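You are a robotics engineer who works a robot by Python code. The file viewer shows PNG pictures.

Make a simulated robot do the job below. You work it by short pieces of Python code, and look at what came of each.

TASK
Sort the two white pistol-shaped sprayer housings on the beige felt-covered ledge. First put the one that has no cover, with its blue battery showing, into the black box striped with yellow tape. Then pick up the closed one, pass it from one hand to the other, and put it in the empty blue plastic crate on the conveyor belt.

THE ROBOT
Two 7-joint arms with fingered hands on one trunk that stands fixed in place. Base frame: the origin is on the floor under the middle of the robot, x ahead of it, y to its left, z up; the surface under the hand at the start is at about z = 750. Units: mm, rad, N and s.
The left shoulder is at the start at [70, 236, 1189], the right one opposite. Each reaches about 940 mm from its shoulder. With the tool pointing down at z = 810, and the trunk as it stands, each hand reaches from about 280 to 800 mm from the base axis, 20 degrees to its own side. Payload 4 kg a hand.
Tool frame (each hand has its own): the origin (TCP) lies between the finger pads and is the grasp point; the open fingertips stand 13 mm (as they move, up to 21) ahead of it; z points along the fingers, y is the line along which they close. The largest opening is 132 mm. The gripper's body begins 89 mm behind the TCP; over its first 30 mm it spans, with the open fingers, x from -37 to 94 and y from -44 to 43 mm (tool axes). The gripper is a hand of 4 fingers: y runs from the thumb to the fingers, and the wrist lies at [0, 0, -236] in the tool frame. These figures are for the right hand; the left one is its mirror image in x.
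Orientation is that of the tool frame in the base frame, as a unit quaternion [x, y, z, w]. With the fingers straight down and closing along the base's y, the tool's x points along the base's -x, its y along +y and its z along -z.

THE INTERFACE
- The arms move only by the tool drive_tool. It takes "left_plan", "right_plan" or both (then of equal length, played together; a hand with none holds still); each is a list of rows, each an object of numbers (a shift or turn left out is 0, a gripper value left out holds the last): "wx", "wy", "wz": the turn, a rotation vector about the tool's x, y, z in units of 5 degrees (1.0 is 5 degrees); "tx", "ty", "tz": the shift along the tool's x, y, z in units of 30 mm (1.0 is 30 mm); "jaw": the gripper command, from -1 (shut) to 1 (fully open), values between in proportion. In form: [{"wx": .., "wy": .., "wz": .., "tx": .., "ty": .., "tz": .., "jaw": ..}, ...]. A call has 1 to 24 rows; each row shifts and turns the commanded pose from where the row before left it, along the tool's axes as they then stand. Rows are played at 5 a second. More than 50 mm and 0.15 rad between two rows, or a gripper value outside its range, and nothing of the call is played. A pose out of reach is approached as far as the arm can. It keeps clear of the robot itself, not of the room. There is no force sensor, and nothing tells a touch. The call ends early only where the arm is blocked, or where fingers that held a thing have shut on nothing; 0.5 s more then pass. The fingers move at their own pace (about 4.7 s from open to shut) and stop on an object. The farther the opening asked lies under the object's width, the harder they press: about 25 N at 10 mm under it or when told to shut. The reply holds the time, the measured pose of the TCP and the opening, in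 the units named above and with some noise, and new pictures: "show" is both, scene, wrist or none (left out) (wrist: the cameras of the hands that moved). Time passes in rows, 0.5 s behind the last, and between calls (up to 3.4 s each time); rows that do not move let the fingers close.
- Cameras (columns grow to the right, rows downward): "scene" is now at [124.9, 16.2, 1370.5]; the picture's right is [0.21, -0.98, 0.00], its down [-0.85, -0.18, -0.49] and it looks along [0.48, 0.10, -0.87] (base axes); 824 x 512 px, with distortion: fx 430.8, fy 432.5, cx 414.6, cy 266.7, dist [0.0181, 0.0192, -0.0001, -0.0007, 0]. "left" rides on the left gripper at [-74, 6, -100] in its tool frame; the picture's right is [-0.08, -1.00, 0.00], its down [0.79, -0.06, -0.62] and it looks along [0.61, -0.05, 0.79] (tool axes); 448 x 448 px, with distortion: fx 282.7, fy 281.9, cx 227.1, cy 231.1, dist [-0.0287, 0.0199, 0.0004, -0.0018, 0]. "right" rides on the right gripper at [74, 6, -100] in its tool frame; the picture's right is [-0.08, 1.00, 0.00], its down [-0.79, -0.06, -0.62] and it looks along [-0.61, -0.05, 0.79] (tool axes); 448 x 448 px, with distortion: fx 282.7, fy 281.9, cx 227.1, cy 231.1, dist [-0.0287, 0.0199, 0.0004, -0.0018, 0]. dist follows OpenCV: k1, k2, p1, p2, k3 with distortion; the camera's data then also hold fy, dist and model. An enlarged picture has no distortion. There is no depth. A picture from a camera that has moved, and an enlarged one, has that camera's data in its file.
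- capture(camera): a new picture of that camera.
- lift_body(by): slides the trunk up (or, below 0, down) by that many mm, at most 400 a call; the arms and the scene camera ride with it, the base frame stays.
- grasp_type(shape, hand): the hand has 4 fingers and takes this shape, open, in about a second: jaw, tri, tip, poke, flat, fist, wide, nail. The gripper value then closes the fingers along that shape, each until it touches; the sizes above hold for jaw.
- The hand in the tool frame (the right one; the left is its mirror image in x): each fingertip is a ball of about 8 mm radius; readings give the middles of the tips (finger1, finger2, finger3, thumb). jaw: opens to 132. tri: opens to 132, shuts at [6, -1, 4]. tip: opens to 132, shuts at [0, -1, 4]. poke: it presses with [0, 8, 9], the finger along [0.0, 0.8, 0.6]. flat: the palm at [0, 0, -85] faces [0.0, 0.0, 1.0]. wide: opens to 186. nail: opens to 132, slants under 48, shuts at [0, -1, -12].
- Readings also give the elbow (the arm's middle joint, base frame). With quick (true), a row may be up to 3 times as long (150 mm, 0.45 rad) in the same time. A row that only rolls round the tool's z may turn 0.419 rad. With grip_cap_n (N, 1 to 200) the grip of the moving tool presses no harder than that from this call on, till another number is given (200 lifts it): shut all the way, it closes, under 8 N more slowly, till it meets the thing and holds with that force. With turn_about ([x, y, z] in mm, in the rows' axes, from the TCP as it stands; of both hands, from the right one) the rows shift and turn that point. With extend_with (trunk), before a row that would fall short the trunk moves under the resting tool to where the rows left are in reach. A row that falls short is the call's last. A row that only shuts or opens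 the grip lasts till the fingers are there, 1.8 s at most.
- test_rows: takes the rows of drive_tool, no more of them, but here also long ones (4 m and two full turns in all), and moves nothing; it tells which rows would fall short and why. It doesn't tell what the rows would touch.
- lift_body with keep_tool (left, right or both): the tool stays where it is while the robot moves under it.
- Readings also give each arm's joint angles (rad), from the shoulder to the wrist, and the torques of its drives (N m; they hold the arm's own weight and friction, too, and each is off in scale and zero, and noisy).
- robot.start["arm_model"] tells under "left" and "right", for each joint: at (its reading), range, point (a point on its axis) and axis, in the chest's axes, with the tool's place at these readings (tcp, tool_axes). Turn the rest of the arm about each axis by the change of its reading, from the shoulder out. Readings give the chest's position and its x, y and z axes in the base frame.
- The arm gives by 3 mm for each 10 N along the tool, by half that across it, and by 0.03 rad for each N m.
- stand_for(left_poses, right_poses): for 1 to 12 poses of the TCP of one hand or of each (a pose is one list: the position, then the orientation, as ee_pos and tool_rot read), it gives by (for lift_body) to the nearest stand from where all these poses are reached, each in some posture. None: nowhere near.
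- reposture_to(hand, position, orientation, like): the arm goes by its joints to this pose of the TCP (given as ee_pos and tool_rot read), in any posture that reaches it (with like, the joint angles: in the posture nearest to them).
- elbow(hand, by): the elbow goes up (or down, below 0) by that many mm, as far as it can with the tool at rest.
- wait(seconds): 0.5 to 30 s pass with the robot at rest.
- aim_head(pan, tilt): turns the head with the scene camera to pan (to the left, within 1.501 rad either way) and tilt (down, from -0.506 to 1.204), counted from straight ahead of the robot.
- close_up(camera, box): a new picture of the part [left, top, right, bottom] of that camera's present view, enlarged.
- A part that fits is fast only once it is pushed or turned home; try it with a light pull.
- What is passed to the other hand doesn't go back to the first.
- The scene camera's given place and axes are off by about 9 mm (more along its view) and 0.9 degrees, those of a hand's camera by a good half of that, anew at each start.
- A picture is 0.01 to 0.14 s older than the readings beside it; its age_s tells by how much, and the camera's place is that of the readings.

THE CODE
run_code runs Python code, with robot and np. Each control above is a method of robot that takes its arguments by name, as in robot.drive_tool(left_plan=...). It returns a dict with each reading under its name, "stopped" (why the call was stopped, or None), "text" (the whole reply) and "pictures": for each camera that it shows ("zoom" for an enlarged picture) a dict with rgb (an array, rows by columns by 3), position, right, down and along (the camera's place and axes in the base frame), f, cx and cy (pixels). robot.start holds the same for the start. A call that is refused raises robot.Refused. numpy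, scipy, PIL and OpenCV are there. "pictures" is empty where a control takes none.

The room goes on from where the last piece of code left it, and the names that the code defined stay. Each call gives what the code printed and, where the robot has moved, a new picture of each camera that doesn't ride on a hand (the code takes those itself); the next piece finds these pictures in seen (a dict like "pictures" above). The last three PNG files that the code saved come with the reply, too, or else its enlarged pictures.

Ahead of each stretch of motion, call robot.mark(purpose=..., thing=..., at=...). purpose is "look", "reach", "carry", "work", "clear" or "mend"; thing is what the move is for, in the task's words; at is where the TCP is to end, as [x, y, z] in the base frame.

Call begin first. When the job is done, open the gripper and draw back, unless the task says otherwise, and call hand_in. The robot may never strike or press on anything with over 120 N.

Request:
begin()

```text
The code runs in /workdir/runs/start0.
time_s: 0.0
left_ee_pos: [494.1, 352.5, 1172.4]
left_tool_rot: [0.0, 1.0, -0.001, -0.001]
left_opening: 132.0
left_shape: jaw
left_fingertips: [[-22.9, 74.3, 5.8], [0.3, 73.6, 5.1], [23.1, 74.1, 4.4], [-0.2, -76.3, 3.7]]
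left_joint angles: [-0.353, 2.555, 0.541, 1.639, -1.436, 0.89, -2.55]
left_joint torques: [15.46, 7.9, 4.89, -5.67, 0.17, -0.3, -0.04]
left_elbow: [198.9, 415.9, 1459.9]
right_ee_pos: [477.9, -77.9, 1173.1]
right_tool_rot: [0.0, 1.0, 0.0, 0.0]
right_opening: 132.0
right_shape: jaw
right_fingertips: [[23.3, 74.3, 5.2], [-0.3, 73.8, 6.0], [-23.1, 73.9, 5.7], [0.2, -75.0, 4.1]]
right_joint angles: [2.508, 0.29, -1.96, 1.646, -1.461, 0.876, 1.223]
right_joint torques: [15.08, 0.17, 7.82, -5.26, 0.08, 0.23, -0.29]
right_elbow: [280.3, -306.4, 1459.2]
trunk travel left (down, up): [-668.0, 272.0]
chest position: [3.7, 0.5, 1187.0]
chest axes: [[1.0, 0.0004, -0.0031], [-0.0004, 1.0, -0.0009], [0.0031, 0.0009, 1.0]]
head pan, tilt: [0.209, 1.058]
at 0 s; pictures: scene
```

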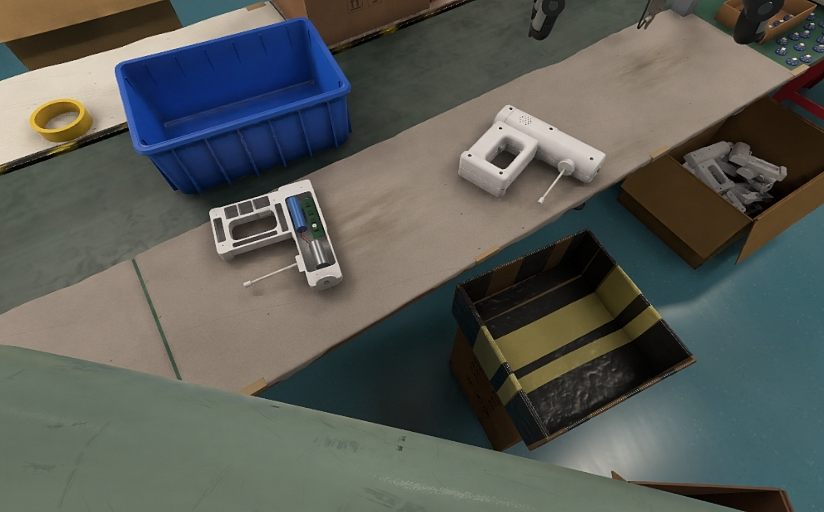

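```python
import json
from PIL import Image
print({k:v for k,v in robot.start.items() if k not in('pictures','text')})
p=robot.start['pictures']['scene']
print({k:v for k,v in p.items() if k!='rgb'})
def save(p,name): Image.fromarray(np.asarray(p['rgb']).astype(np.uint8)).save(name)
S0=robot.capture(camera='scene')['pictures']['scene']
L0=robot.capture(camera='left')['pictures']['left']
R0=robot.capture(camera='right')['pictures']['right']
save(L0,'L0.png');save(R0,'R0.png')
Image.fromarray(S0['rgb']).resize((1648,1024),Image.LANCZOS).save('S0.png')
```

```text
{'stopped': None, 'time_s': 0.0, 'left_ee_pos': [494.1, 352.5, 1172.4], 'left_tool_rot': [0.0, 1.0, -0.001, -0.001], 'left_opening': 132.0, 'left_shape': 'jaw', 'left_fingertips': [[-22.9, 74.3, 5.8], [0.3, 73.6, 5.1], [23.1, 74.1, 4.4], [-0.2, -76.3, 3.7]], 'left_joint angles': [-0.353, 2.555, 0.541, 1.639, -1.436, 0.89, -2.55], 'left_joint torques': [15.46, 7.9, 4.89, -5.67, 0.17, -0.3, -0.04], 'left_elbow': [198.9, 415.9, 1459.9], 'right_ee_pos': [477.9, -77.9, 1173.1], 'right_tool_rot': [0.0, 1.0, 0.0, 0.0], 'right_opening': 132.0, 'right_shape': 'jaw', 'right_fingertips': [[23.3, 74.3, 5.2], [-0.3, 73.8, 6.0], [-23.1, 73.9, 5.7], [0.2, -75.0, 4.1]], 'right_joint angles': [2.508, 0.29, -1.96, 1.646, -1.461, 0.876, 1.223], 'right_joint torques': [15.08, 0.17, 7.82, -5.26, 0.08, 0.23, -0.29], 'right_elbow': [280.3, -306.4, 1459.2], 'trunk travel left (down, up)': [-668.0, 272.0], 'chest position': [3.7, 0.5, 1187.0], 'chest axes': [[1.0, 0.0004, -0.0031], [-0.0004, 1.0, -0.0009], [0.0031, 0.0009, 1.0]], 'head pan, tilt': [0.209, 1.058], 'arm_model': {'left': {'at': [-0.35325, 2.55516, 0.54105, 1.63921, -1.43676, 0.88977, -2.54993], 'range': [[-1.15192, 2.96706], [-0.40143, 2.56563], [-2.56563, 2.56563], [0.03491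, 2.51327], [-1.46608, 1.46608], [-2.00713, 2.00713], [-3.00197, 3.00197]], 'point': [[66.3, 161.2, 0.6], [66.3, 234.5, 0.7], [96.0, 292.1, 82.3], [193.8, 413.0, 271.8], [451.6, 298.9, 273.8], [485.9, 349.6, 224.6], [486.1, 349.6, 169.6]], 'axis': [[0.0, -1.0, -0.0009], [0.9393, 0.0003, -0.343], [-0.2857, -0.5528, -0.7828], [0.3211, 0.7144, -0.6217], [-0.3467, -0.5222, -0.7792], [-0.8305, 0.557, -0.0037], [-0.0051, -0.0009, 1.0]], 'slides': [False, False, False, False, False, False, False], 'tcp': [487.1, 349.8, -11.7], 'tool_axes': [[-1.0, -0.0009, -0.0051], [-0.0009, 1.0, 0.0009], [0.0051, 0.0009, -1.0]]}, 'right': {'at': [2.50891, 0.28955, -1.95931, 1.64619, -1.46067, 0.87616, 1.22348], 'range': [[-1.15192, 2.96706], [-0.40143, 2.56563], [-2.56563, 2.56563], [0.03491, 2.51327], [-1.46608, 1.46608], [-2.00713, 2.00713], [-3.00197, 3.00197]], 'point': [[66.3, -163.3, 0.3], [66.3, -236.6, 0.3], [125.1, -266.4, 81.0], [276.8, -308.1, 269.0], [412.6, -61.2, 274.5], [469.6, -81.6, 224.5], [469.9, -81.6, 169.5]], 'axis': [[0.0, -1.0, -0.0009], [0.8083, 0.0005, -0.5888], [0.5643, -0.2862, 0.7744], [-0.6844, 0.3624, 0.6327], [0.5975, -0.2187, 0.7715], [0.3402, 0.9404, 0.0031], [0.0057, 0.0012, -1.0]], 'slides': [False, False, False, False, False, False, False], 'tcp': [471.0, -81.3, -11.8], 'tool_axes': [[-1.0, -0.0002, -0.0057], [-0.0002, 1.0, 0.0012], [0.0057, 0.0012, -1.0]]}}}
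{'position': array([ 124.9,   16.2, 1370.5]), 'right': array([ 2.078e-01, -9.782e-01,  2.000e-04]), 'down': array([-0.854 , -0.1815, -0.4875]), 'along': array([ 0.4769,  0.1011, -0.8731]), 'f': 430.8, 'cx': 414.6, 'cy': 266.7, 'fy': 432.5, 'dist': array([ 0.0181,  0.0192, -0.0001, -0.0007,  0.    ]), 'model': 'radial', 'age_s': 0.074}
at 0 s; pictures: L0.png, R0.png, S0.png
```

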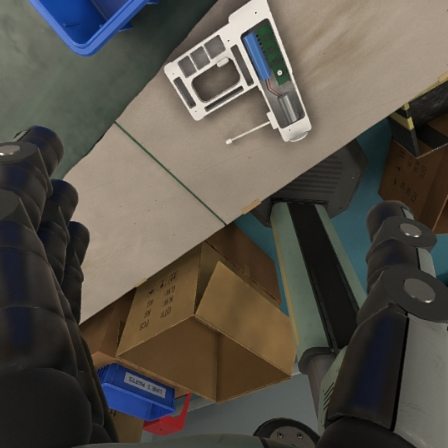

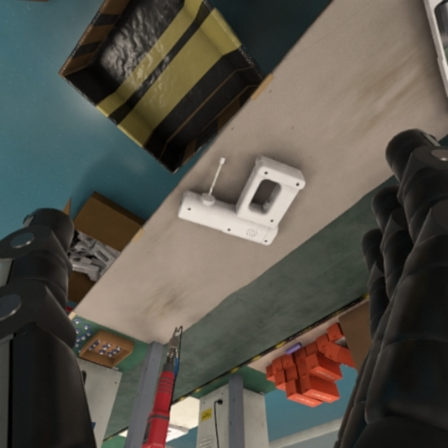

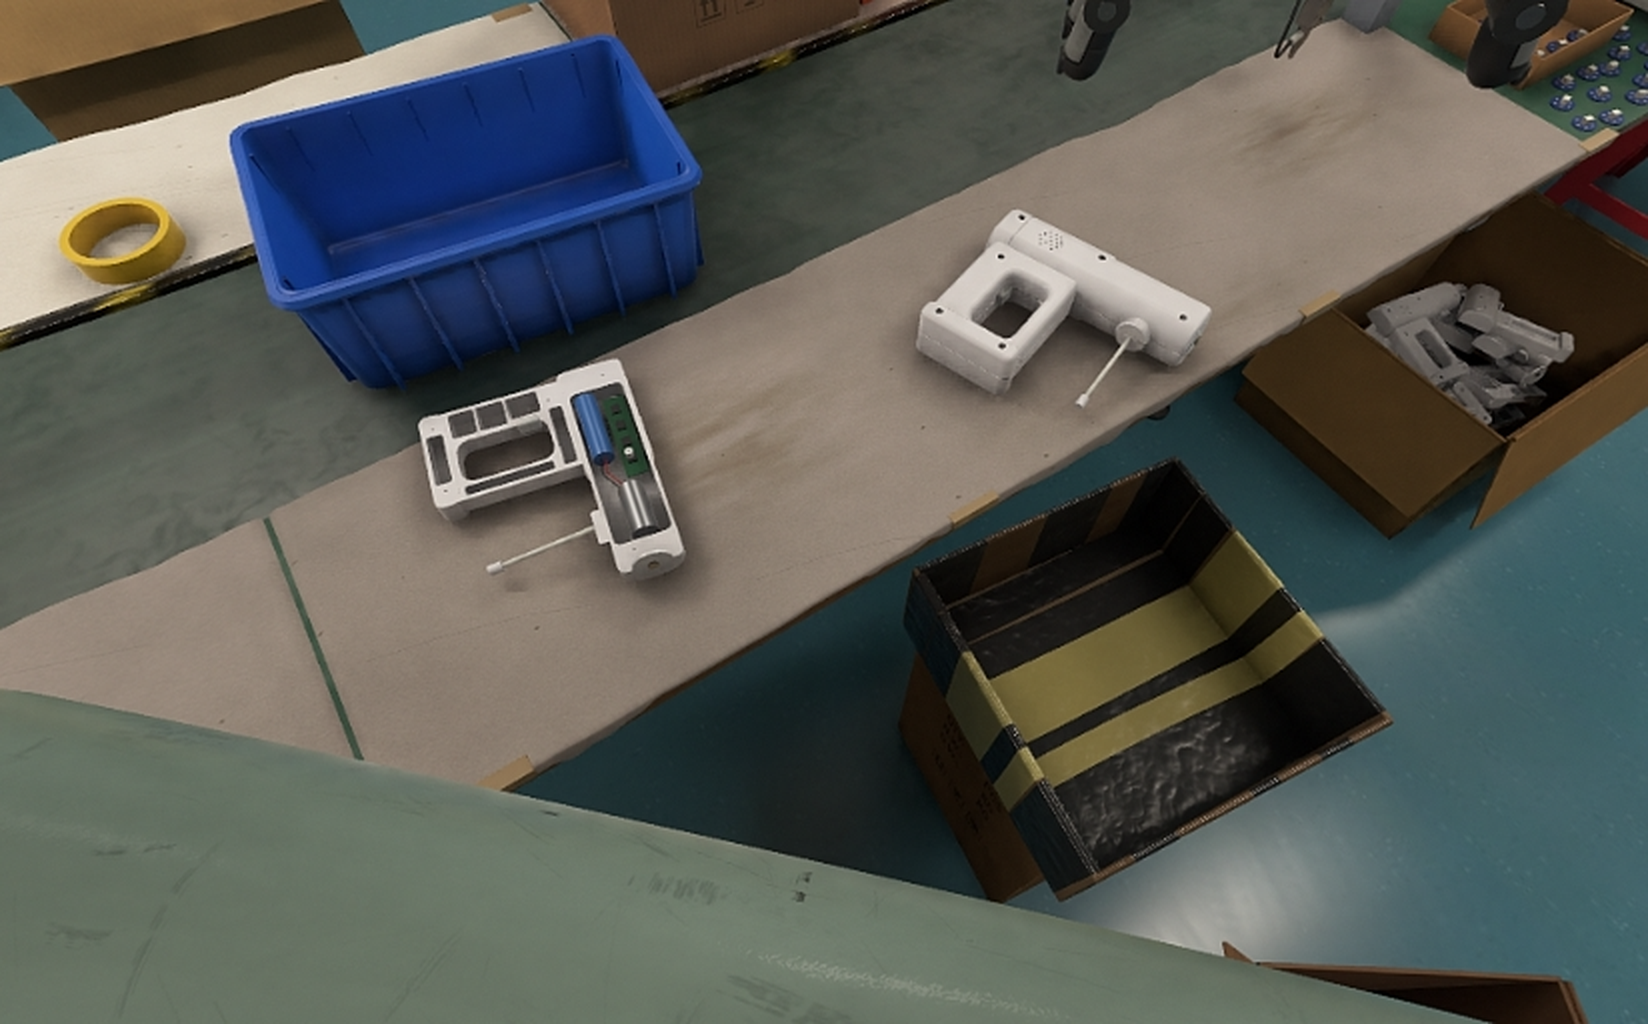

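```python
import cv2
from scipy.spatial.transform import Rotation as Rot
np.set_printoptions(precision=3,suppress=True,linewidth=160)
def K(p): return np.array([[p['f'],0,p['cx']],[0,p.get('fy',p['f']),p['cy']],[0,0,1.]])
def D(p): return np.array(p.get('dist',np.zeros(5)),float)
def RM(p): return np.array([p['right'],p['down'],p['along']],float).T
def ray(p,uv):
    n=cv2.undistortPoints(np.array([[uv]],float),K(p),D(p))[0,0]
    d=RM(p)@np.array([n[0],n[1],1.]); return np.array(p['position'],float),d/np.linalg.norm(d)
def onz(p,uv,z):
    o,d=ray(p,uv); return o+d*(z-o[2])/d[2]
def proj(p,P):
    P=np.atleast_2d(np.array(P,float)); c=(P-np.array(p['position']))@RM(p)
    return cv2.projectPoints(c,np.zeros(3),np.zeros(3),K(p),D(p))[0][:,0]
def tri(*obs):
    A=np.zeros((3,3));b=np.zeros(3);rs=[]
    for p,uv in obs:
        o,d=ray(p,uv);M=np.eye(3)-np.outer(d,d);A+=M;b+=M@o;rs.append((o,M))
    X=np.linalg.solve(A,b); return X,[round(float(np.linalg.norm(M@(X-o))),1) for o,M in rs]
def zoom(cam,box,name):
    p=robot.close_up(camera=cam,box=box)['pictures']['zoom']; save(p,name); return p
zS1=zoom('scene',[190,160,370,310],'zS1.png')
zL1=zoom('left',[155,0,325,170],'zL1.png')
print(zS1['rgb'].shape,zL1['rgb'].shape,{k:v for k,v in zL1.items() if k!='rgb'})
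```

```text
(511, 824, 3) (448, 448, 3) {'position': array([ 566.3,  357.1, 1271.4]), 'right': array([ 0.08 , -0.997,  0.002]), 'down': array([-0.785, -0.062,  0.617]), 'along': array([-0.615, -0.05 , -0.787]), 'f': 730.8, 'cx': 188.9, 'cy': 606.6, 'age_s': 0.069}
at 0 s; pictures: zS1.png, zL1.png
```

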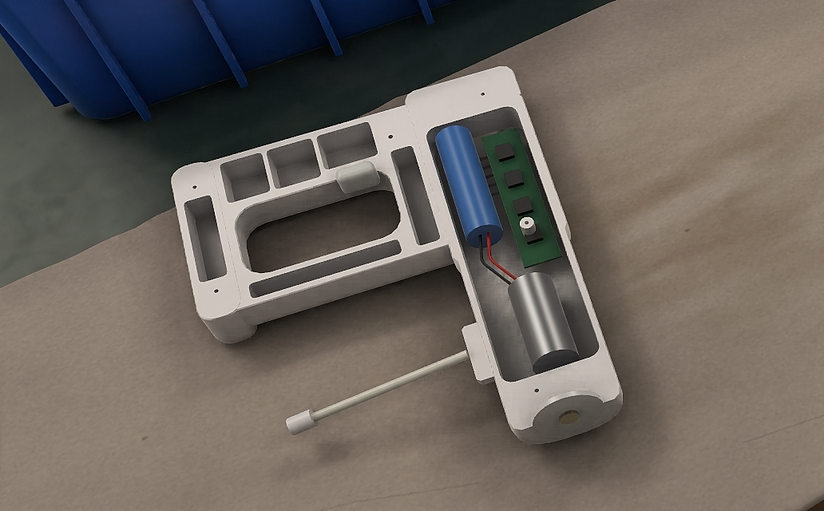

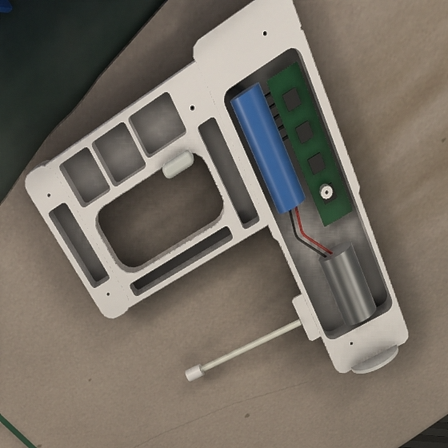

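```python
zS2=zoom('scene',[445,85,625,225],'zS2.png')
zR2=zoom('right',[165,125,320,280],'zR2.png')
print(zS2['rgb'].shape,zR2['rgb'].shape)
```

```text
(511, 824, 3) (448, 448, 3)
at 0 s; pictures: zS2.png, zR2.png
```

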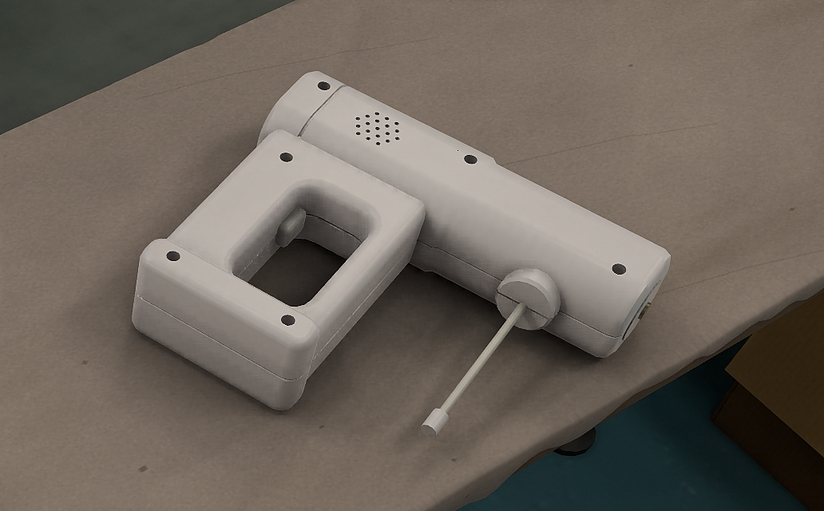

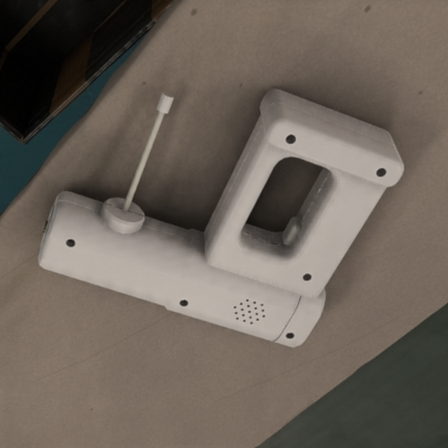

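```python
zS3=zoom('scene',[430,210,720,470],'zS3.png')
zR3=zoom('right',[50,0,280,230],'zR3.png')
zL3=zoom('left',[320,60,448,240],'zL3.png')
print(zS3['rgb'].shape,zR3['rgb'].shape)
```

```text
(511, 824, 3) (448, 448, 3)
at 0 s; pictures: zS3.png, zR3.png, zL3.png
```

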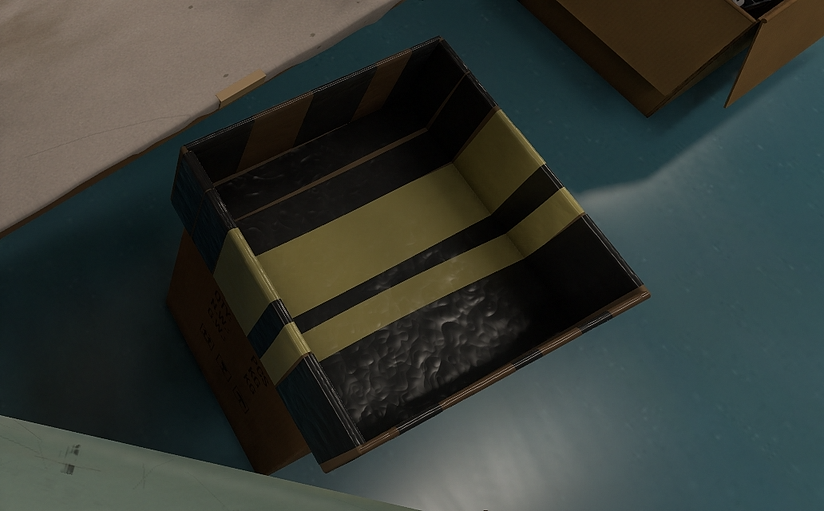

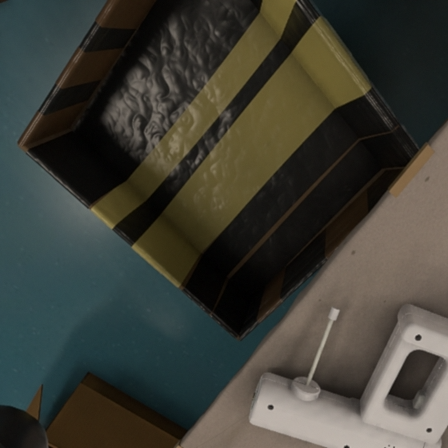

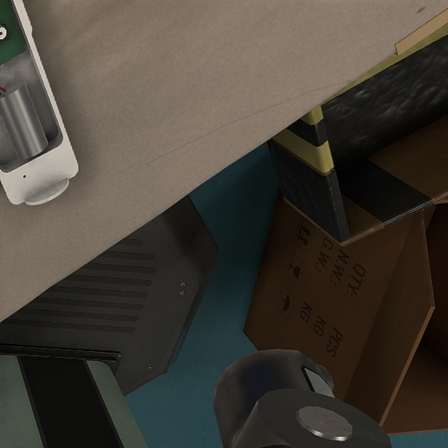

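```python
print('open')
O={}
for n,a,b in [('rear hole',(483,94),(265,33.5)),('grip hole',(390.5,136.5),(192,107.5)),('butt hole rear',(194.5,187),(49,195)),('butt hole front',(216.5,291),(108,294)),('nose hole',(536.5,390.5),(351.5,343)),('button',(527,222),(327,191)),('tube tip',(291,426),(188,376))]:
    X,e=tri((zS1,a),(zL1,b));O[n]=X;print(n,X,e)
print('closed')
C={}
for n,a,b in [('rear',(323.5,86),(290,335.5)),('mid',(470.5,159),(184,303)),('nose',(619,269),(70.5,243)),('grip',(286.5,157),(307,277)),('butt rear',(173,256),(381,172.5)),('butt front',(288,320),(290.5,139)),('tube tip',(430,430),(167,96)),('spot',(143,469),(367,9)),('spot2',(322,427),(258,80))]:
    X,e=tri((zS2,a),(zR2,b));C[n]=X;print(n,X,e)
print('box')
B={}
for n,a,b in [('far right',(441,38),(240,339)),('near right',(649,293),(20,146)),('y1',(499,108),(181,287)),('y2',(545,165),(132,246)),('y3',(564,187),(113,230)),('y4',(585,212),(92,208)),('f1',(453,162),(200,254)),('f2',(492,215),(158,214)),('f3',(506,234),(146,200)),('f4',(524,257),(129,181)),('l1',(233,228),(371,89)),('l2',(274,301),(320,18)),('lf1',(256,256),(334,110)),('tape',(262,72),(391,191)),('tape2',(217,96),(426,145))]:
    X,e=tri((zS3,a),(zR3,b));B[n]=X;print(n,X,e)
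print('nearleft',tri((zS3,(326,472)),(zL3,(342,245))))
```

```text
open
rear hole [569.485 315.758 768.345] [0.7, 0.7]
grip hole [533.214 352.569 768.472] [0.8, 0.8]
butt hole rear [482.397 435.739 769.463] [1.4, 1.4]
butt hole front [427.861 399.586 768.967] [1.5, 1.5]
nose hole [408.86  233.253 767.393] [1.2, 1.2]
button [497.846 267.71  767.727] [1.0, 1.0]
tube tip [372.581 342.81  756.034] [1.6, 1.6]
closed
rear [793.13  -21.614 815.913] [3.2, 3.2]
mid [761.397 -97.82  810.974] [3.0, 3.0]
nose [ 708.989 -172.658  804.171] [2.5, 2.5]
grip [744.653  -9.361 810.839] [3.0, 3.0]
butt rear [662.07   35.254 816.87 ] [2.5, 2.5]
butt front [635.797 -21.899 814.711] [2.3, 2.3]
tube tip [620.424 -97.876 772.502] [2.2, 2.2]
spot [576.605  30.754 764.031] [2.1, 2.1]
spot2 [607.921 -43.11  780.954] [6.9, 6.9]
box
far right [ 751.394 -252.595  550.888] [4.0, 4.0]
near right [ 487.419 -462.698  546.372] [1.2, 1.2]
y1 [ 667.822 -316.533  553.247] [3.0, 3.0]
y2 [ 611.651 -368.302  544.597] [1.8, 1.8]
y3 [ 590.327 -387.516  542.705] [2.0, 2.0]
y4 [ 559.549 -400.877  553.769] [2.8, 2.8]
f1 [ 668.105 -317.414  416.06 ] [1.5, 1.5]
f2 [ 604.59  -364.13   418.279] [0.3, 0.3]
f3 [ 584.056 -378.568  417.028] [2.2, 2.2]
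f4 [ 555.347 -393.495  425.588] [3.5, 3.5]
l1 [459.834 -47.879 573.019] [2.7, 2.7]
l2 [396.023 -96.739 567.48 ] [2.6, 2.6]
lf1 [491.19  -91.433 428.528] [1.7, 1.7]
tape [520.301 -39.18  766.673] [0.4, 0.4]
tape2 [487.944  -7.723 767.849] [1.7, 1.7]
nearleft (array([ 274.561, -184.717,  527.126]), [21.1, 21.1])
at 0 s; pictures: none, as the robot has not moved
```

```python
def tiles(cam,x0,y0,x1,y1,w,h):
    out=[]
    for y in np.arange(y0,y1,h*0.9):
        for x in np.arange(x0,x1,w*0.9):
            W,H=(824,512) if cam=='scene' else (448,448)
            xa=min(x,W-w);ya=min(y,H-h)
            out.append(robot.close_up(camera=cam,box=[int(xa),int(ya),int(xa+w),int(ya+h)])['pictures']['zoom'])
    return out
def ortho(ps,z,xr,yr,res=1.0):
    xs=np.arange(xr[1],xr[0],-res);ys=np.arange(yr[1],yr[0],-res)
    Y,X=np.meshgrid(ys,xs);P=np.stack([X,Y,np.full_like(X,z)],-1).astype(float)
    acc=np.zeros(X.shape+(3,));ws=np.zeros(X.shape)
    for p in ps:
        c=(P-np.array(p['position']))@RM(p)
        x=c[...,0]/c[...,2];y=c[...,1]/c[...,2]
        k=D(p);r2=x*x+y*y;g=1+k[0]*r2+k[1]*r2*r2
        xd=x*g+2*k[2]*x*y+k[3]*(r2+2*x*x);yd=y*g+k[2]*(r2+2*y*y)+2*k[3]*x*y
        u=(p['f']*xd+p['cx']).astype(np.float32);v=(p.get('fy',p['f'])*yd+p['cy']).astype(np.float32)
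        H,W=p['rgb'].shape[:2]
        w=np.clip(np.minimum(np.minimum(u,W-1-u),np.minimum(v,H-1-v)),0,30)*(c[...,2]>0)
        acc+=cv2.remap(np.ascontiguousarray(p['rgb']),u,v,cv2.INTER_LINEAR)*w[...,None];ws+=w
    return (acc/np.maximum(ws,1e-6)[...,None]).astype(np.uint8)
TS=tiles('scene',0,0,824,440,206,128)
TL=tiles('left',30,0,448,300,150,150)
TR=tiles('right',60,0,448,350,150,150)
xr=(150,1050);yr=(-500,750)
oS=ortho(TS,750,xr,yr);oL=ortho(TL,750,xr,yr);oR=ortho(TR,750,xr,yr)
for n,o in(('oS',oS),('oL',oL),('oR',oR)):Image.fromarray(o).save(n+'.png')
```

```text
at 0 s; pictures: oS.png, oL.png, oR.png
```

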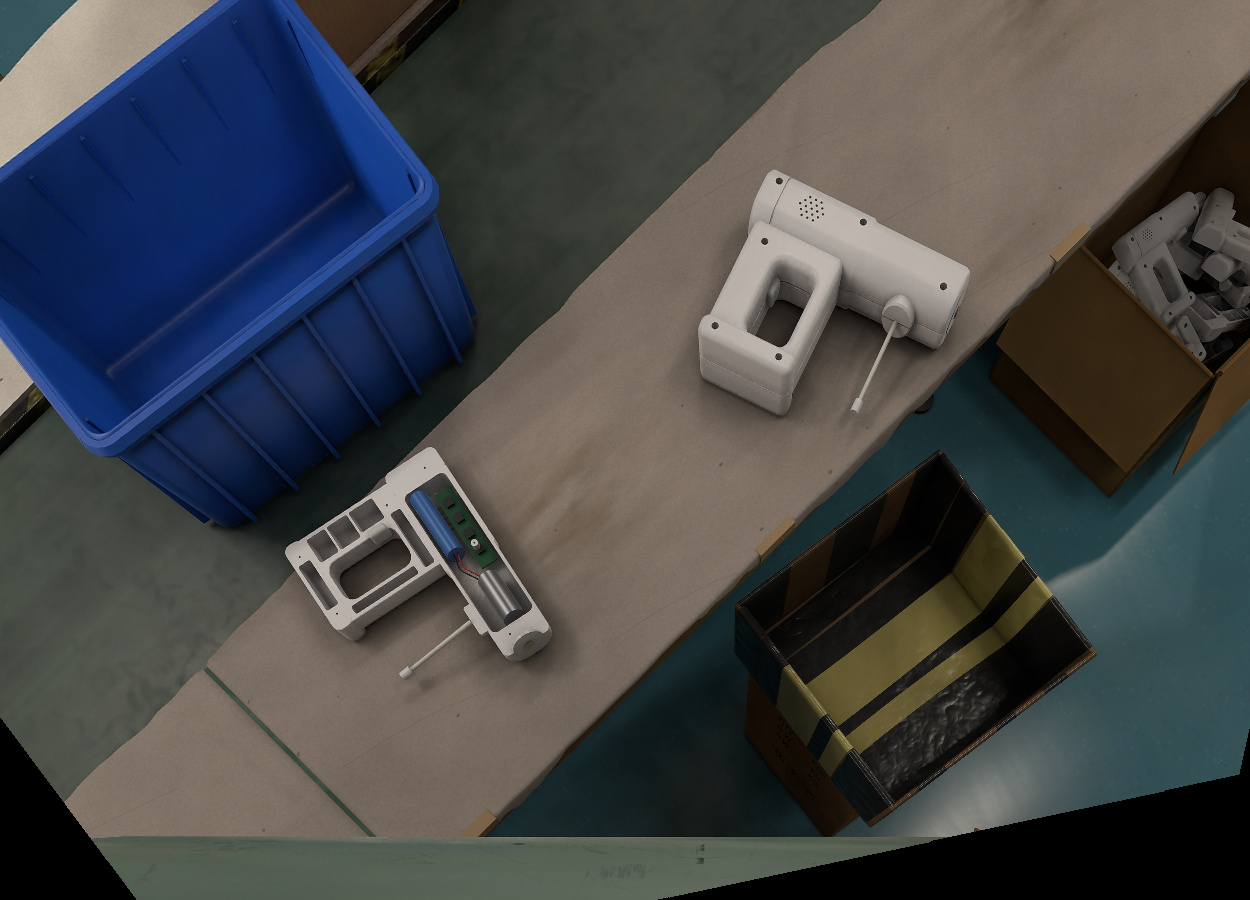

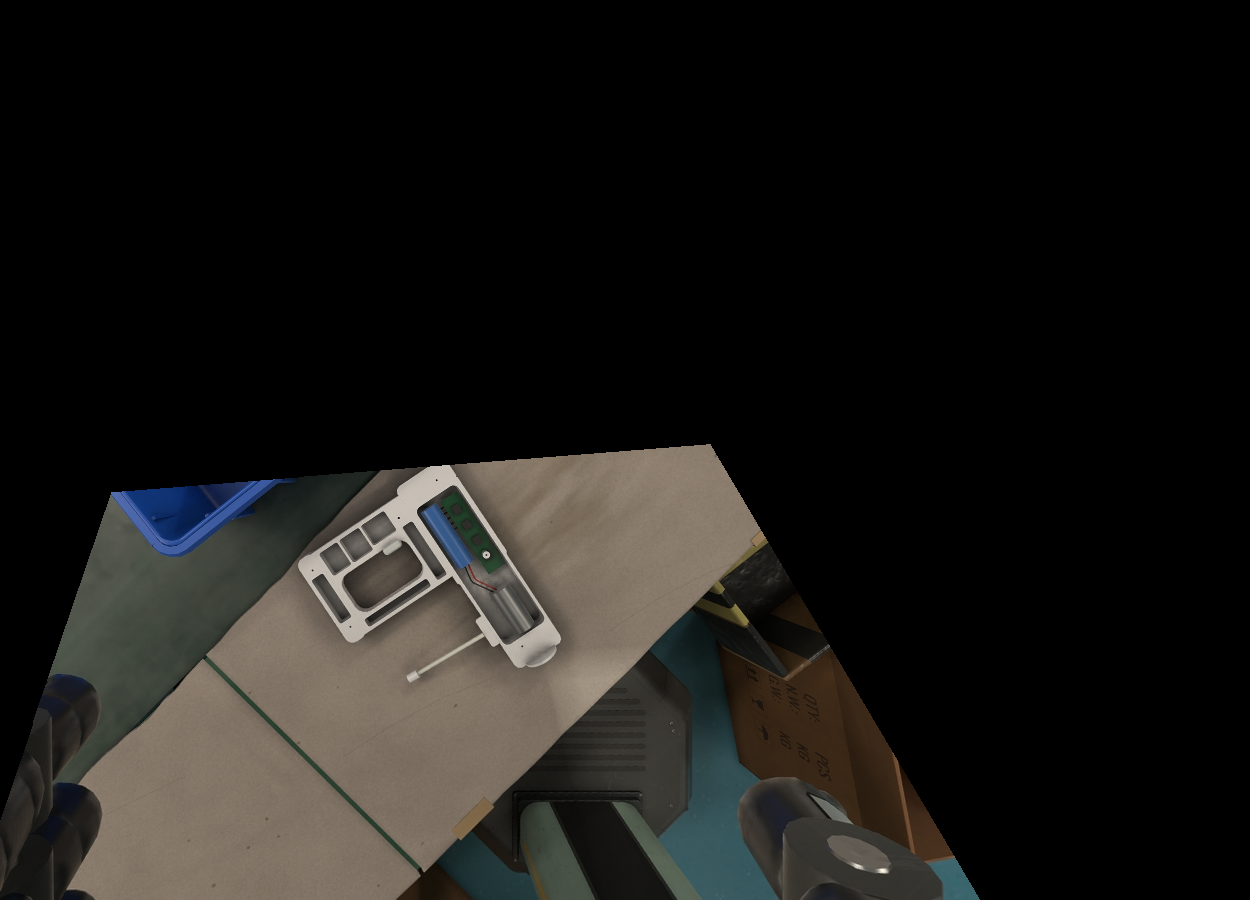

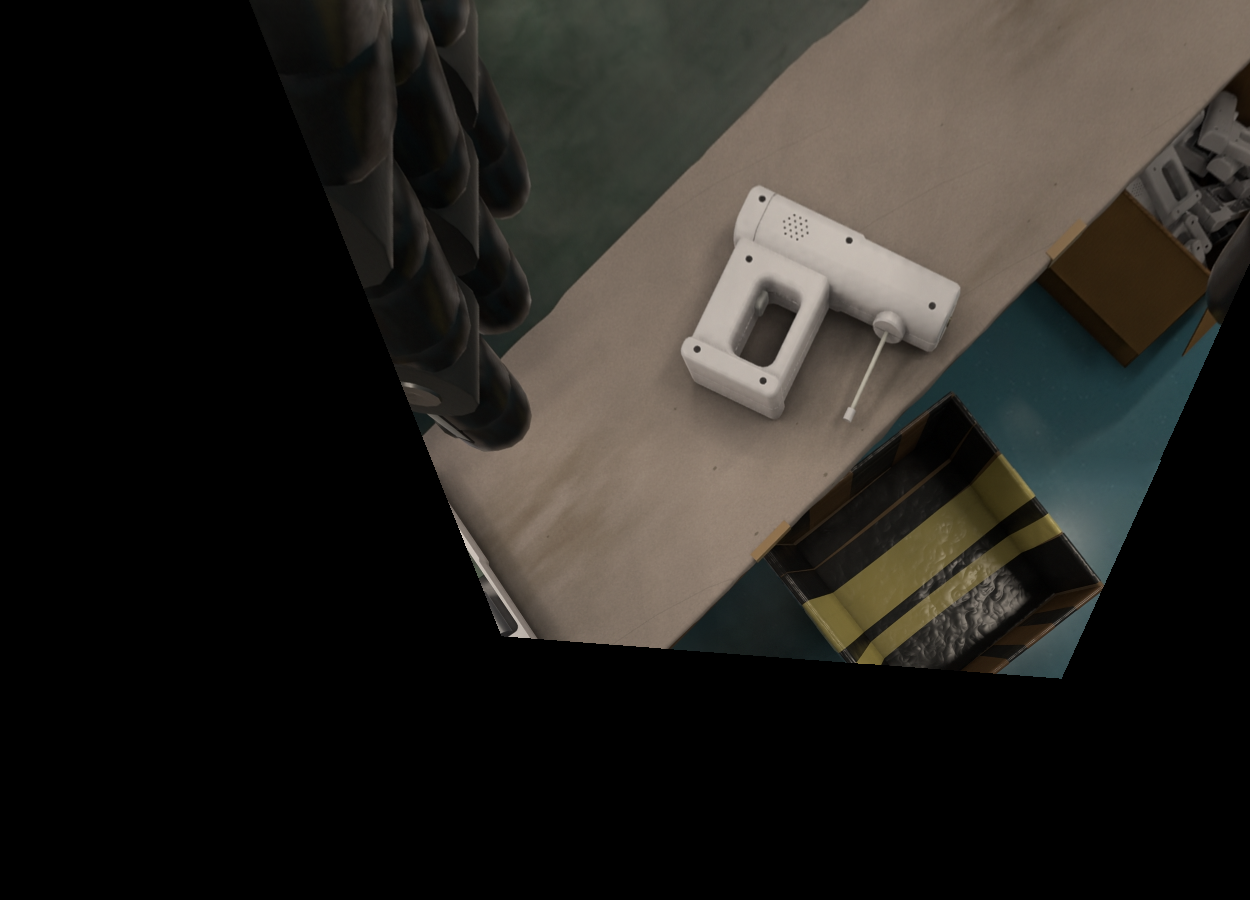

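```python
from scipy.optimize import least_squares
def hp(o):
    g=cv2.cvtColor(o,cv2.COLOR_RGB2GRAY).astype(np.float32)
    return cv2.GaussianBlur(g,(0,0),1.0)-cv2.GaussianBlur(g,(0,0),5)
def felt(o):
    o=cv2.GaussianBlur(o,(0,0),2).astype(float);r,g,b=o[...,0],o[...,1],o[...,2]
    return (r>85)&(r<165)&(r>g*1.06)&(r<g*1.25)&(g>b*1.03)&(g<b*1.35)
def match(a,b,h=22,s=18):
    A,Bb=hp(a),hp(b);ma,mb=felt(a),felt(b);out=[]
    for y in range(h+s,a.shape[0]-h-s,20):
        for x in range(h+s,a.shape[1]-h-s,20):
            if ma[y-h-4:y+h+4,x-h-4:x+h+4].mean()<.995 or mb[y-h:y+h,x-h:x+h].mean()<.9: continue
            r=cv2.matchTemplate(Bb[y-h-s:y+h+s,x-h-s:x+h+s],A[y-h:y+h,x-h:x+h],cv2.TM_CCOEFF_NORMED)
            _,m,_,(i,j)=cv2.minMaxLoc(r)
            if m>.6 and 0<i<2*s and 0<j<2*s:
                dx=(r[j,i-1]-r[j,i+1])/(2*(r[j,i-1]-2*m+r[j,i+1]));dy=(r[j-1,i]-r[j+1,i])/(2*(r[j-1,i]-2*m+r[j+1,i]))
                out.append((x,y,i-s+dx,j-s+dy,m))
    return np.array(out)
mL=match(oS,oL);mR=match(oS,oR)
print(len(mL),len(mR));print(mL[::4]);print(mR[::8])
```

```text
132 269
[[520.    500.     -3.9    -7.751   0.966]
 [600.    500.     -4.268  -8.144   0.916]
 [680.    500.     -4.762  -8.804   0.896]
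 [580.    520.     -3.781  -7.736   0.948]
 [660.    520.     -4.672  -8.55    0.894]
 [580.    540.     -3.951  -7.917   0.915]
 [660.    540.     -4.778  -8.679   0.879]
 [560.    560.     -4.038  -8.129   0.961]
 [640.    560.     -4.685  -8.586   0.821]
 [580.    580.     -4.153  -8.184   0.901]
 [660.    580.     -4.901  -8.917   0.804]
 [640.    600.     -4.854  -8.971   0.835]
 [640.    620.     -4.862  -9.025   0.869]
 [620.    640.     -4.729  -9.055   0.728]
 [600.    660.     -4.583  -9.311   0.663]
 [340.    680.     -0.64   -8.638   0.766]
 [340.    700.     -0.448  -8.986   0.784]
 [480.    700.     -2.909  -9.45    0.867]
 [360.    720.     -0.745  -9.486   0.734]
 [440.    720.     -2.115  -9.719   0.902]
 [520.    720.     -3.313  -9.927   0.811]
 [220.    740.      2.741  -9.175   0.723]
 [400.    740.     -1.152 -10.062   0.836]
 [480.    740.     -2.742 -10.052   0.741]
 [180.    760.      3.857  -9.886   0.748]
 [360.    760.     -0.413 -10.379   0.757]
 [440.    760.     -1.836 -10.667   0.738]
 [140.    780.      4.928 -10.194   0.783]
 [220.    780.      2.991 -10.309   0.717]
 [400.    780.     -0.97  -10.845   0.761]
 [480.    780.     -2.588 -11.2     0.745]
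 [200.    800.      3.857 -10.881   0.765]
 [280.    800.      2.011 -10.779   0.669]]
[[ 900.      40.      -7.288   -4.74     0.666]
 [1060.      40.      -5.497   -6.374    0.876]
 [ 880.      60.      -7.317   -4.256    0.695]
 [1040.      60.      -5.319   -5.762    0.878]
 [1200.      60.      -3.797   -7.054    0.782]
 [ 980.      80.      -6.036   -4.786    0.749]
 [1140.      80.      -4.231   -6.106    0.827]
 [ 920.     100.      -6.486   -3.86     0.656]
 [1080.     100.      -4.804   -5.32     0.729]
 [ 860.     120.      -6.93    -2.977    0.624]
 [1020.     120.      -5.389   -4.481    0.666]
 [ 800.     140.      -7.728   -1.813    0.764]
 [ 960.     140.      -5.922   -3.277    0.61 ]
 [ 860.     160.      -6.678   -2.236    0.762]
 [1100.     160.      -4.188   -4.583    0.708]
 [1020.     180.      -4.897   -3.295    0.608]
 [1020.     200.      -4.669   -2.928    0.674]
 [1040.     220.      -4.463   -3.109    0.833]
 [1000.     260.      -4.464   -2.133    0.909]
 [ 620.     320.      -8.506    2.798    0.641]
 [ 560.     360.      -9.123    3.536    0.606]
 [ 620.     380.      -7.978    3.557    0.782]
 [ 580.     420.      -8.116    4.517    0.861]
 [ 620.     440.      -7.325    4.311    0.862]
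 [ 580.     460.      -7.704    5.336    0.946]
 [ 740.     460.      -6.119    3.701    0.928]
 [ 600.     480.      -7.342    5.179    0.904]
 [ 760.     480.      -5.598    3.634    0.78 ]
 [ 640.     500.      -6.881    5.238    0.871]
 [ 560.     520.      -8.015    6.589    0.958]
 [ 720.     520.      -5.828    4.691    0.804]
 [ 680.     540.      -6.009    5.291    0.815]
 [ 660.     560.      -6.01     5.875    0.791]
 [ 680.     580.      -5.531    6.178    0.818]]
at 0 s; pictures: none, as the robot has not moved
```

```python
CAL={'scene':np.zeros(6),'left':np.zeros(6),'right':np.zeros(6)}
def cor(p,cam,cal=None):
    c=(cal or CAL)[cam];R=RM(p);u,_,vt=np.linalg.svd(R);R=u@vt
    R2=R@Rot.from_rotvec(c[3:]).as_matrix();q=dict(p)
    q['position']=np.array(p['position'])+R@c[:3];q['right'],q['down'],q['along']=R2.T;return q
def ob(p,cam,uv):
    n=cv2.undistortPoints(np.array([[uv]],float),K(p),D(p))[0,0];R=RM(p);u,_,vt=np.linalg.svd(R)
    d=np.array([n[0],n[1],1.]);return (cam,np.array(p['position'],float),u@vt,d/np.linalg.norm(d))
def obP(p,cam,P):
    R=RM(p);u,_,vt=np.linalg.svd(R);R=u@vt;d=R.T@(np.array(P)-p['position']);return (cam,np.array(p['position'],float),R,d/np.linalg.norm(d))
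def meanpose(T):
    return {k:np.mean([t[k] for t in T],0) for k in('position','right','down','along')}
pS,pL,pR=meanpose(TS),meanpose(TL),meanpose(TR)
def o2w(x,y,z=750): return np.array([xr[1]-y,yr[1]-x,z])
PL=[]
for m,pp,cam in((mL[::2],pL,'left'),(mR[::4],pR,'right')):
    for x,y,dx,dy,_ in m: PL.append([obP(pS,'scene',o2w(x,y)),obP(pp,cam,o2w(x+dx,y+dy))])
FR={}
for n,a,b in [('rear hole',(483,94),(265,33.5)),('grip hole',(390.5,136.5),(192,107.5)),('butt hole rear',(194.5,187),(49,195)),('butt hole front',(216.5,291),(108,294)),('nose hole',(536.5,390.5),(351.5,343)),('button',(527,222),(327,191)),('tube tip',(291,426),(188,376))]:
    FR['o '+n]=[ob(zS1,'scene',a),ob(zL1,'left',b)]
for n,a,b in [('rear',(323.5,86),(290,335.5)),('mid',(470.5,159),(184,303)),('nose',(619,269),(70.5,243)),('grip',(286.5,157),(307,277)),('butt rear',(173,256),(381,172.5)),('butt front',(288,320),(290.5,139)),('tube tip',(430,430),(167,96))]:
    FR['c '+n]=[ob(zS2,'scene',a),ob(zR2,'right',b)]
for n,a,b in [('far right',(441,38),(240,339)),('near right',(649,293),(20,146)),('y1',(499,108),(181,287)),('y2',(545,165),(132,246)),('y3',(564,187),(113,230)),('f1',(453,162),(200,254)),('f2',(492,215),(158,214)),('f3',(506,234),(146,200)),('l1',(233,228),(371,89)),('l2',(274,301),(320,18)),('lf1',(256,256),(334,110))]:
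    FR['b '+n]=[ob(zS3,'scene',a),ob(zR3,'right',b)]
names=['scene','left','right']
def rays(obs,cal,Rc):
    return [(o+R@cal[c][:3],R@Rc[c]@d) for c,o,R,d in obs]
def triR(rs):
    A=np.zeros((3,3));b=np.zeros(3)
    for o,d in rs: M=np.eye(3)-np.outer(d,d);A+=M;b+=M@o
    return np.linalg.solve(A,b)
def ang(X,o,d):
    v=X-o;return np.cross(v/np.linalg.norm(v),d)
KN=[]
def resid(x):
    cal={n:x[6*i:6*i+6] for i,n in enumerate(names)};z=x[18];Rc={n:Rot.from_rotvec(cal[n][3:]).as_matrix() for n in names}
    r=[cal['scene']/np.array([4,4,7,.009,.009,.009]),cal['left']/np.array([2.5,2.5,4,.005,.005,.005]),cal['right']/np.array([2.5,2.5,4,.005,.005,.005]),[(z-750)/10]]
    for obs in PL:
        rs=rays(obs,cal,Rc);Ps=[o+d*(z-o[2])/d[2] for o,d in rs];r.append((Ps[0]-Ps[1])[:2]/1.0)
    for n,obs in FR.items():
        rs=rays(obs,cal,Rc);X=triR(rs);s=.003 if n[0]=='b' or 'tip' in n else .0008
        for o,d in rs:r.append(ang(X,o,d)/s)
    for o_,X,s in KN:
        (o,d),=rays([o_],cal,Rc);r.append(ang(X,o,d)/s)
    return np.concatenate(r)
def solve():
    global Z0,PT
    x0=np.r_[np.zeros(18),750];s=least_squares(resid,x0,x_scale=np.r_[np.tile([1,1,1,.002,.002,.002],3),1],loss='soft_l1',f_scale=2)
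    sd=np.sqrt(np.diag(np.linalg.inv(s.jac.T@s.jac)))
    for i,n in enumerate(names): CAL[n]=s.x[6*i:6*i+6];print(n,CAL[n][:3],np.degrees(CAL[n][3:]),sd[6*i:6*i+3])
    Z0=s.x[18];print('z',Z0,sd[18],'cost',s.cost,len(s.fun))
    Rc={n:Rot.from_rotvec(CAL[n][3:]).as_matrix() for n in names};PT={}
    for n,obs in FR.items():
        rs=rays(obs,CAL,Rc);X=triR(rs);PT[n]=X;print(n,X.round(1),[round(float(np.linalg.norm(np.cross(X-o,d))),1) for o,d in rs])
solve()
```

```text
scene [-3.491  3.247  1.788] [ 0.358  0.13  -0.375] [2.188 2.533 3.395]
left [ 1.314  2.296 -1.906] [-0.694 -0.082 -0.175] [2.345 2.54  2.589]
right [0.498 1.139 7.771] [-0.211 -0.289  0.028] [2.151 2.079 2.919]
z 749.0917136416707 4.6986500359184005 cost 55.23540801627333 437
o rear hole [563.3 315.1 775.3] [0.1, 0.1]
o grip hole [527.3 351.5 775. ] [0.1, 0.1]
o butt hole rear [476.7 433.8 775.3] [0.0, 0.0]
o butt hole front [422.6 397.6 775.4] [0.1, 0.1]
o nose hole [404.1 232.6 775.4] [0.0, 0.0]
o button [492.3 267.2 775. ] [0.1, 0.1]
o tube tip [367.8 340.8 763.6] [0.2, 0.2]
c rear [812.3 -21.  800.8] [0.2, 0.2]
c mid [774.5 -98.7 801.4] [0.2, 0.2]
c nose [ 717.1 -173.4  799.7] [0.1, 0.1]
c grip [761.9  -8.5 796. ] [0.2, 0.2]
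c butt rear [677.4  37.3 801.1] [0.1, 0.1]
c butt front [648.7 -21.5 801.5] [0.1, 0.1]
c tube tip [631.1 -98.9 762.2] [0.1, 0.1]
b far right [ 759.4 -254.   548. ] [1.5, 1.5]
b near right [ 494.  -463.5  545.2] [0.4, 0.4]
b y1 [ 674.7 -317.5  551.9] [1.0, 1.0]
b y2 [ 618.2 -369.   544. ] [0.2, 0.2]
b y3 [ 596.9 -388.2  542.1] [0.6, 0.6]
b f1 [ 675.7 -318.9  414.5] [0.7, 0.7]
b f2 [ 611.8 -365.4  417.4] [1.4, 1.4]
b f3 [ 591.4 -380.   415.7] [0.6, 0.6]
b l1 [469.4 -49.  556.7] [1.3, 1.3]
b l2 [404.3 -98.7 552.2] [1.4, 1.4]
b lf1 [501.4 -93.7 413.1] [0.0, 0.0]
at 0 s; pictures: none, as the robot has not moved
```

```python
def grid(o,xr,yr,res,step=50):
    o=o.copy()
    for x in range(int(np.ceil(xr[0]/step))*step,xr[1],step):
        v=int((xr[1]-x)/res);cv2.line(o,(0,v),(o.shape[1],v),(255,255,0),1);cv2.putText(o,str(x),(2,v-2),0,.45,(255,255,0),1)
    for y in range(int(np.ceil(yr[0]/step))*step,yr[1],step):
        u=int((yr[1]-y)/res);cv2.line(o,(u,0),(u,o.shape[0]),(255,255,0),1);cv2.putText(o,str(y),(u+2,12),0,.45,(255,255,0),1)
    return o
TSc=[cor(t,'scene') for t in TS];TLc=[cor(t,'left') for t in TL];TRc=[cor(t,'right') for t in TR]
a=(340,620);b=(180,480)
Image.fromarray(grid(ortho(TLc,775.3,a,b,1/3),a,b,1/3)).save('g1.png')
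a=(590,850);b=(-230,90)
Image.fromarray(grid(ortho(TRc,795,a,b,1/3),a,b,1/3)).save('g2.png')
z3=cor(zS3,'scene')
for n,uv in[('FR',(441,38)),('NR',(649,293)),('NL',(324,470)),('FL',(183,147)),('NL top',(360,447))]:print(n,onz(z3,uv,548))
zS4=zoom('scene',[80,0,400,205],'zS4.png')
```

```text
FR [ 759.063 -255.45   548.   ]
NR [ 492.824 -462.297  548.   ]
NL [ 261.067 -161.703  548.   ]
FL [553.836  14.47  548.   ]
NL top [ 287.407 -191.913  548.   ]
at 0 s; pictures: g1.png, g2.png, zS4.png
```

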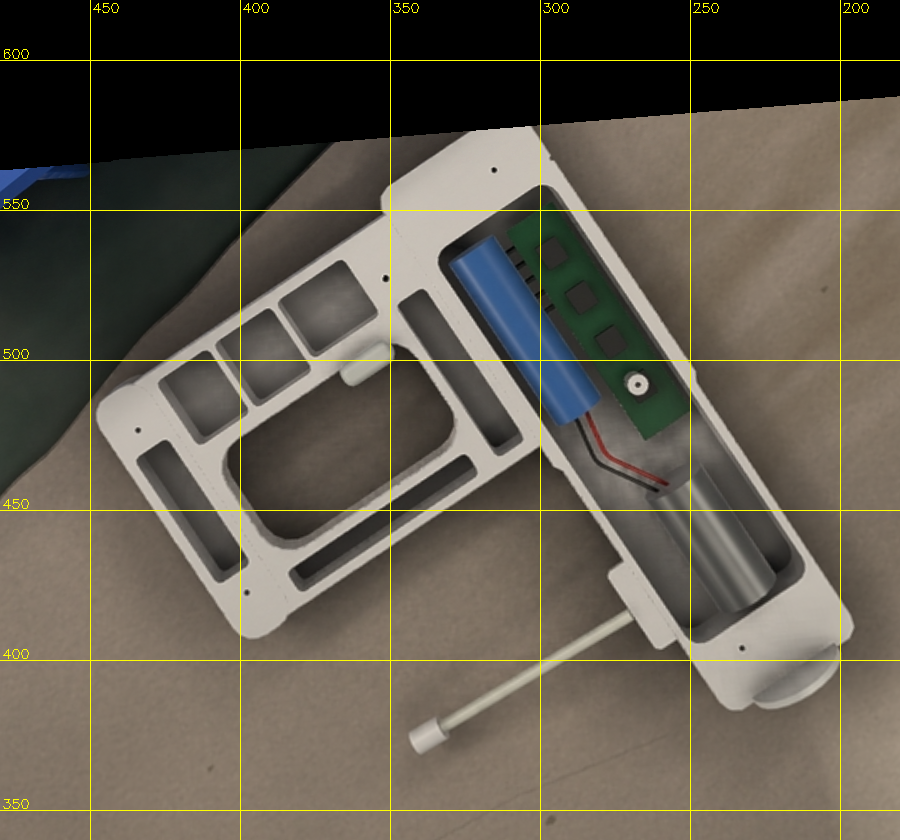

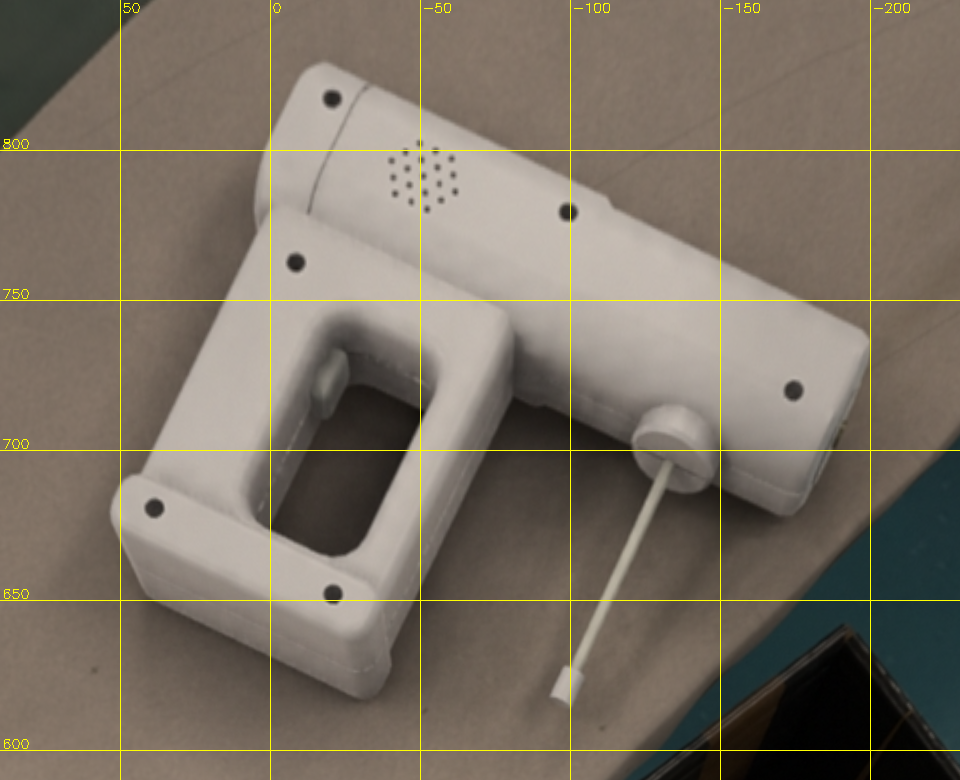

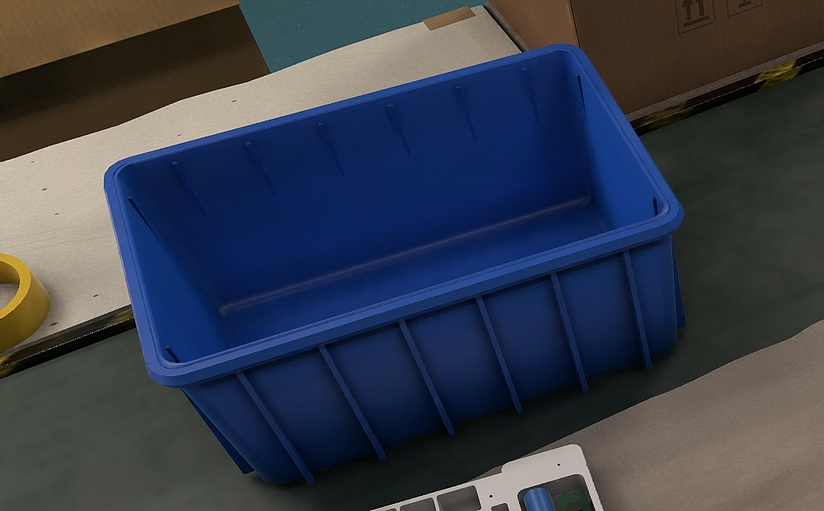

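```python
zS5=zoom('scene',[115,120,235,200],'zS5.png')
zL5=zoom('left',[20,0,170,110],'zL5.png')
# belt height from texture
a=(380,560);b=(480,680)
for z in range(715,760,5):
    A=hp(ortho(TSc,z,a,b));Bb=hp(ortho(TLc,z,a,b))
    X,Y=np.meshgrid(np.arange(a[1],a[0],-1),np.arange(b[1],b[0],-1),indexing='ij')
    m=(X+Y>960)&(X<480)&(Y<640)
    print(z,np.corrcoef(A[m],Bb[m])[0,1].round(2))
```

```text
715 0.01
720 0.05
725 -0.05
730 0.04
735 -0.07
740 -0.18
745 -0.04
750 -0.05
755 0.06
at 0 s; pictures: zS5.png, zL5.png
```

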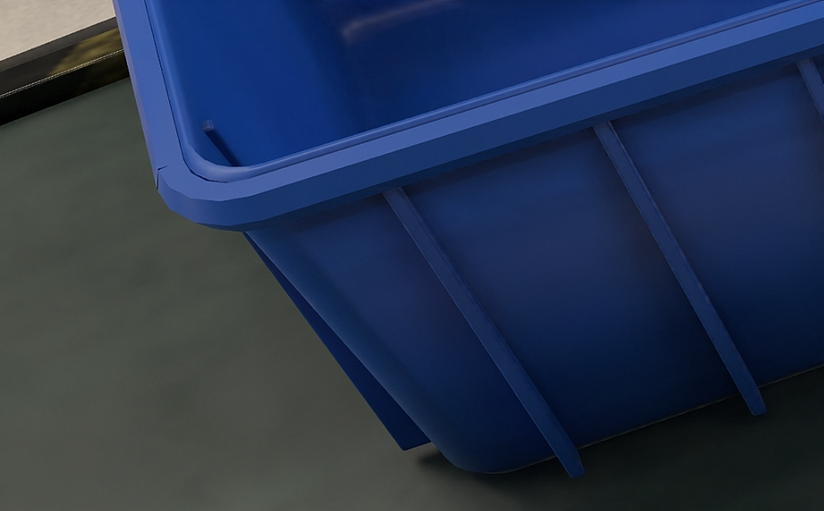

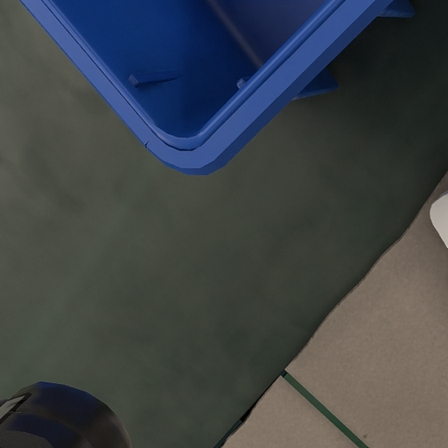

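```python
s5,l5,s4=cor(zS5,'scene'),cor(zL5,'left'),cor(zS4,'scene')
print('seam',tri((s5,(160,169)),(l5,(146,144))))
print('rib top in',tri((s5,(208,124)),(l5,(133,80))))
print('rib foot',tri((s5,(577,476)),(l5,(337,88))))
print('rib foot2',tri((s5,(760,414)),(l5,(413,13))))
for z in (890,900,910):
    print(z,[onz(s4,uv,z)[:2].round() for uv in[(157,378),(686,211),(572,38),(103,170)]])
for z in (735,745):
    print('floor',z,[onz(s4,uv,z)[:2].round() for uv in[(222,312),(590,200),(265,490),(685,355)]])
```

```text
seam (array([513.336, 542.851, 870.82 ]), [0.1, 0.1])
rib top in (array([533.845, 544.638, 865.642]), [0.2, 0.2])
rib foot (array([529.367, 497.326, 746.217]), [0.2, 0.2])
rib foot2 (array([562.343, 456.773, 745.321]), [0.3, 0.3])
890 [array([489., 511.]), array([700., 249.]), array([869., 387.]), array([654., 645.])]
900 [array([481., 501.]), array([688., 244.]), array([853., 379.]), array([643., 632.])]
910 [array([474., 491.]), array([676., 239.]), array([837., 371.]), array([632., 619.])]
floor 735 [array([686., 657.]), array([883., 410.]), array([524., 537.]), array([722., 275.])]
floor 745 [array([677., 647.]), array([871., 403.]), array([518., 529.]), array([712., 271.])]
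at 0 s; pictures: none, as the robot has not moved
```

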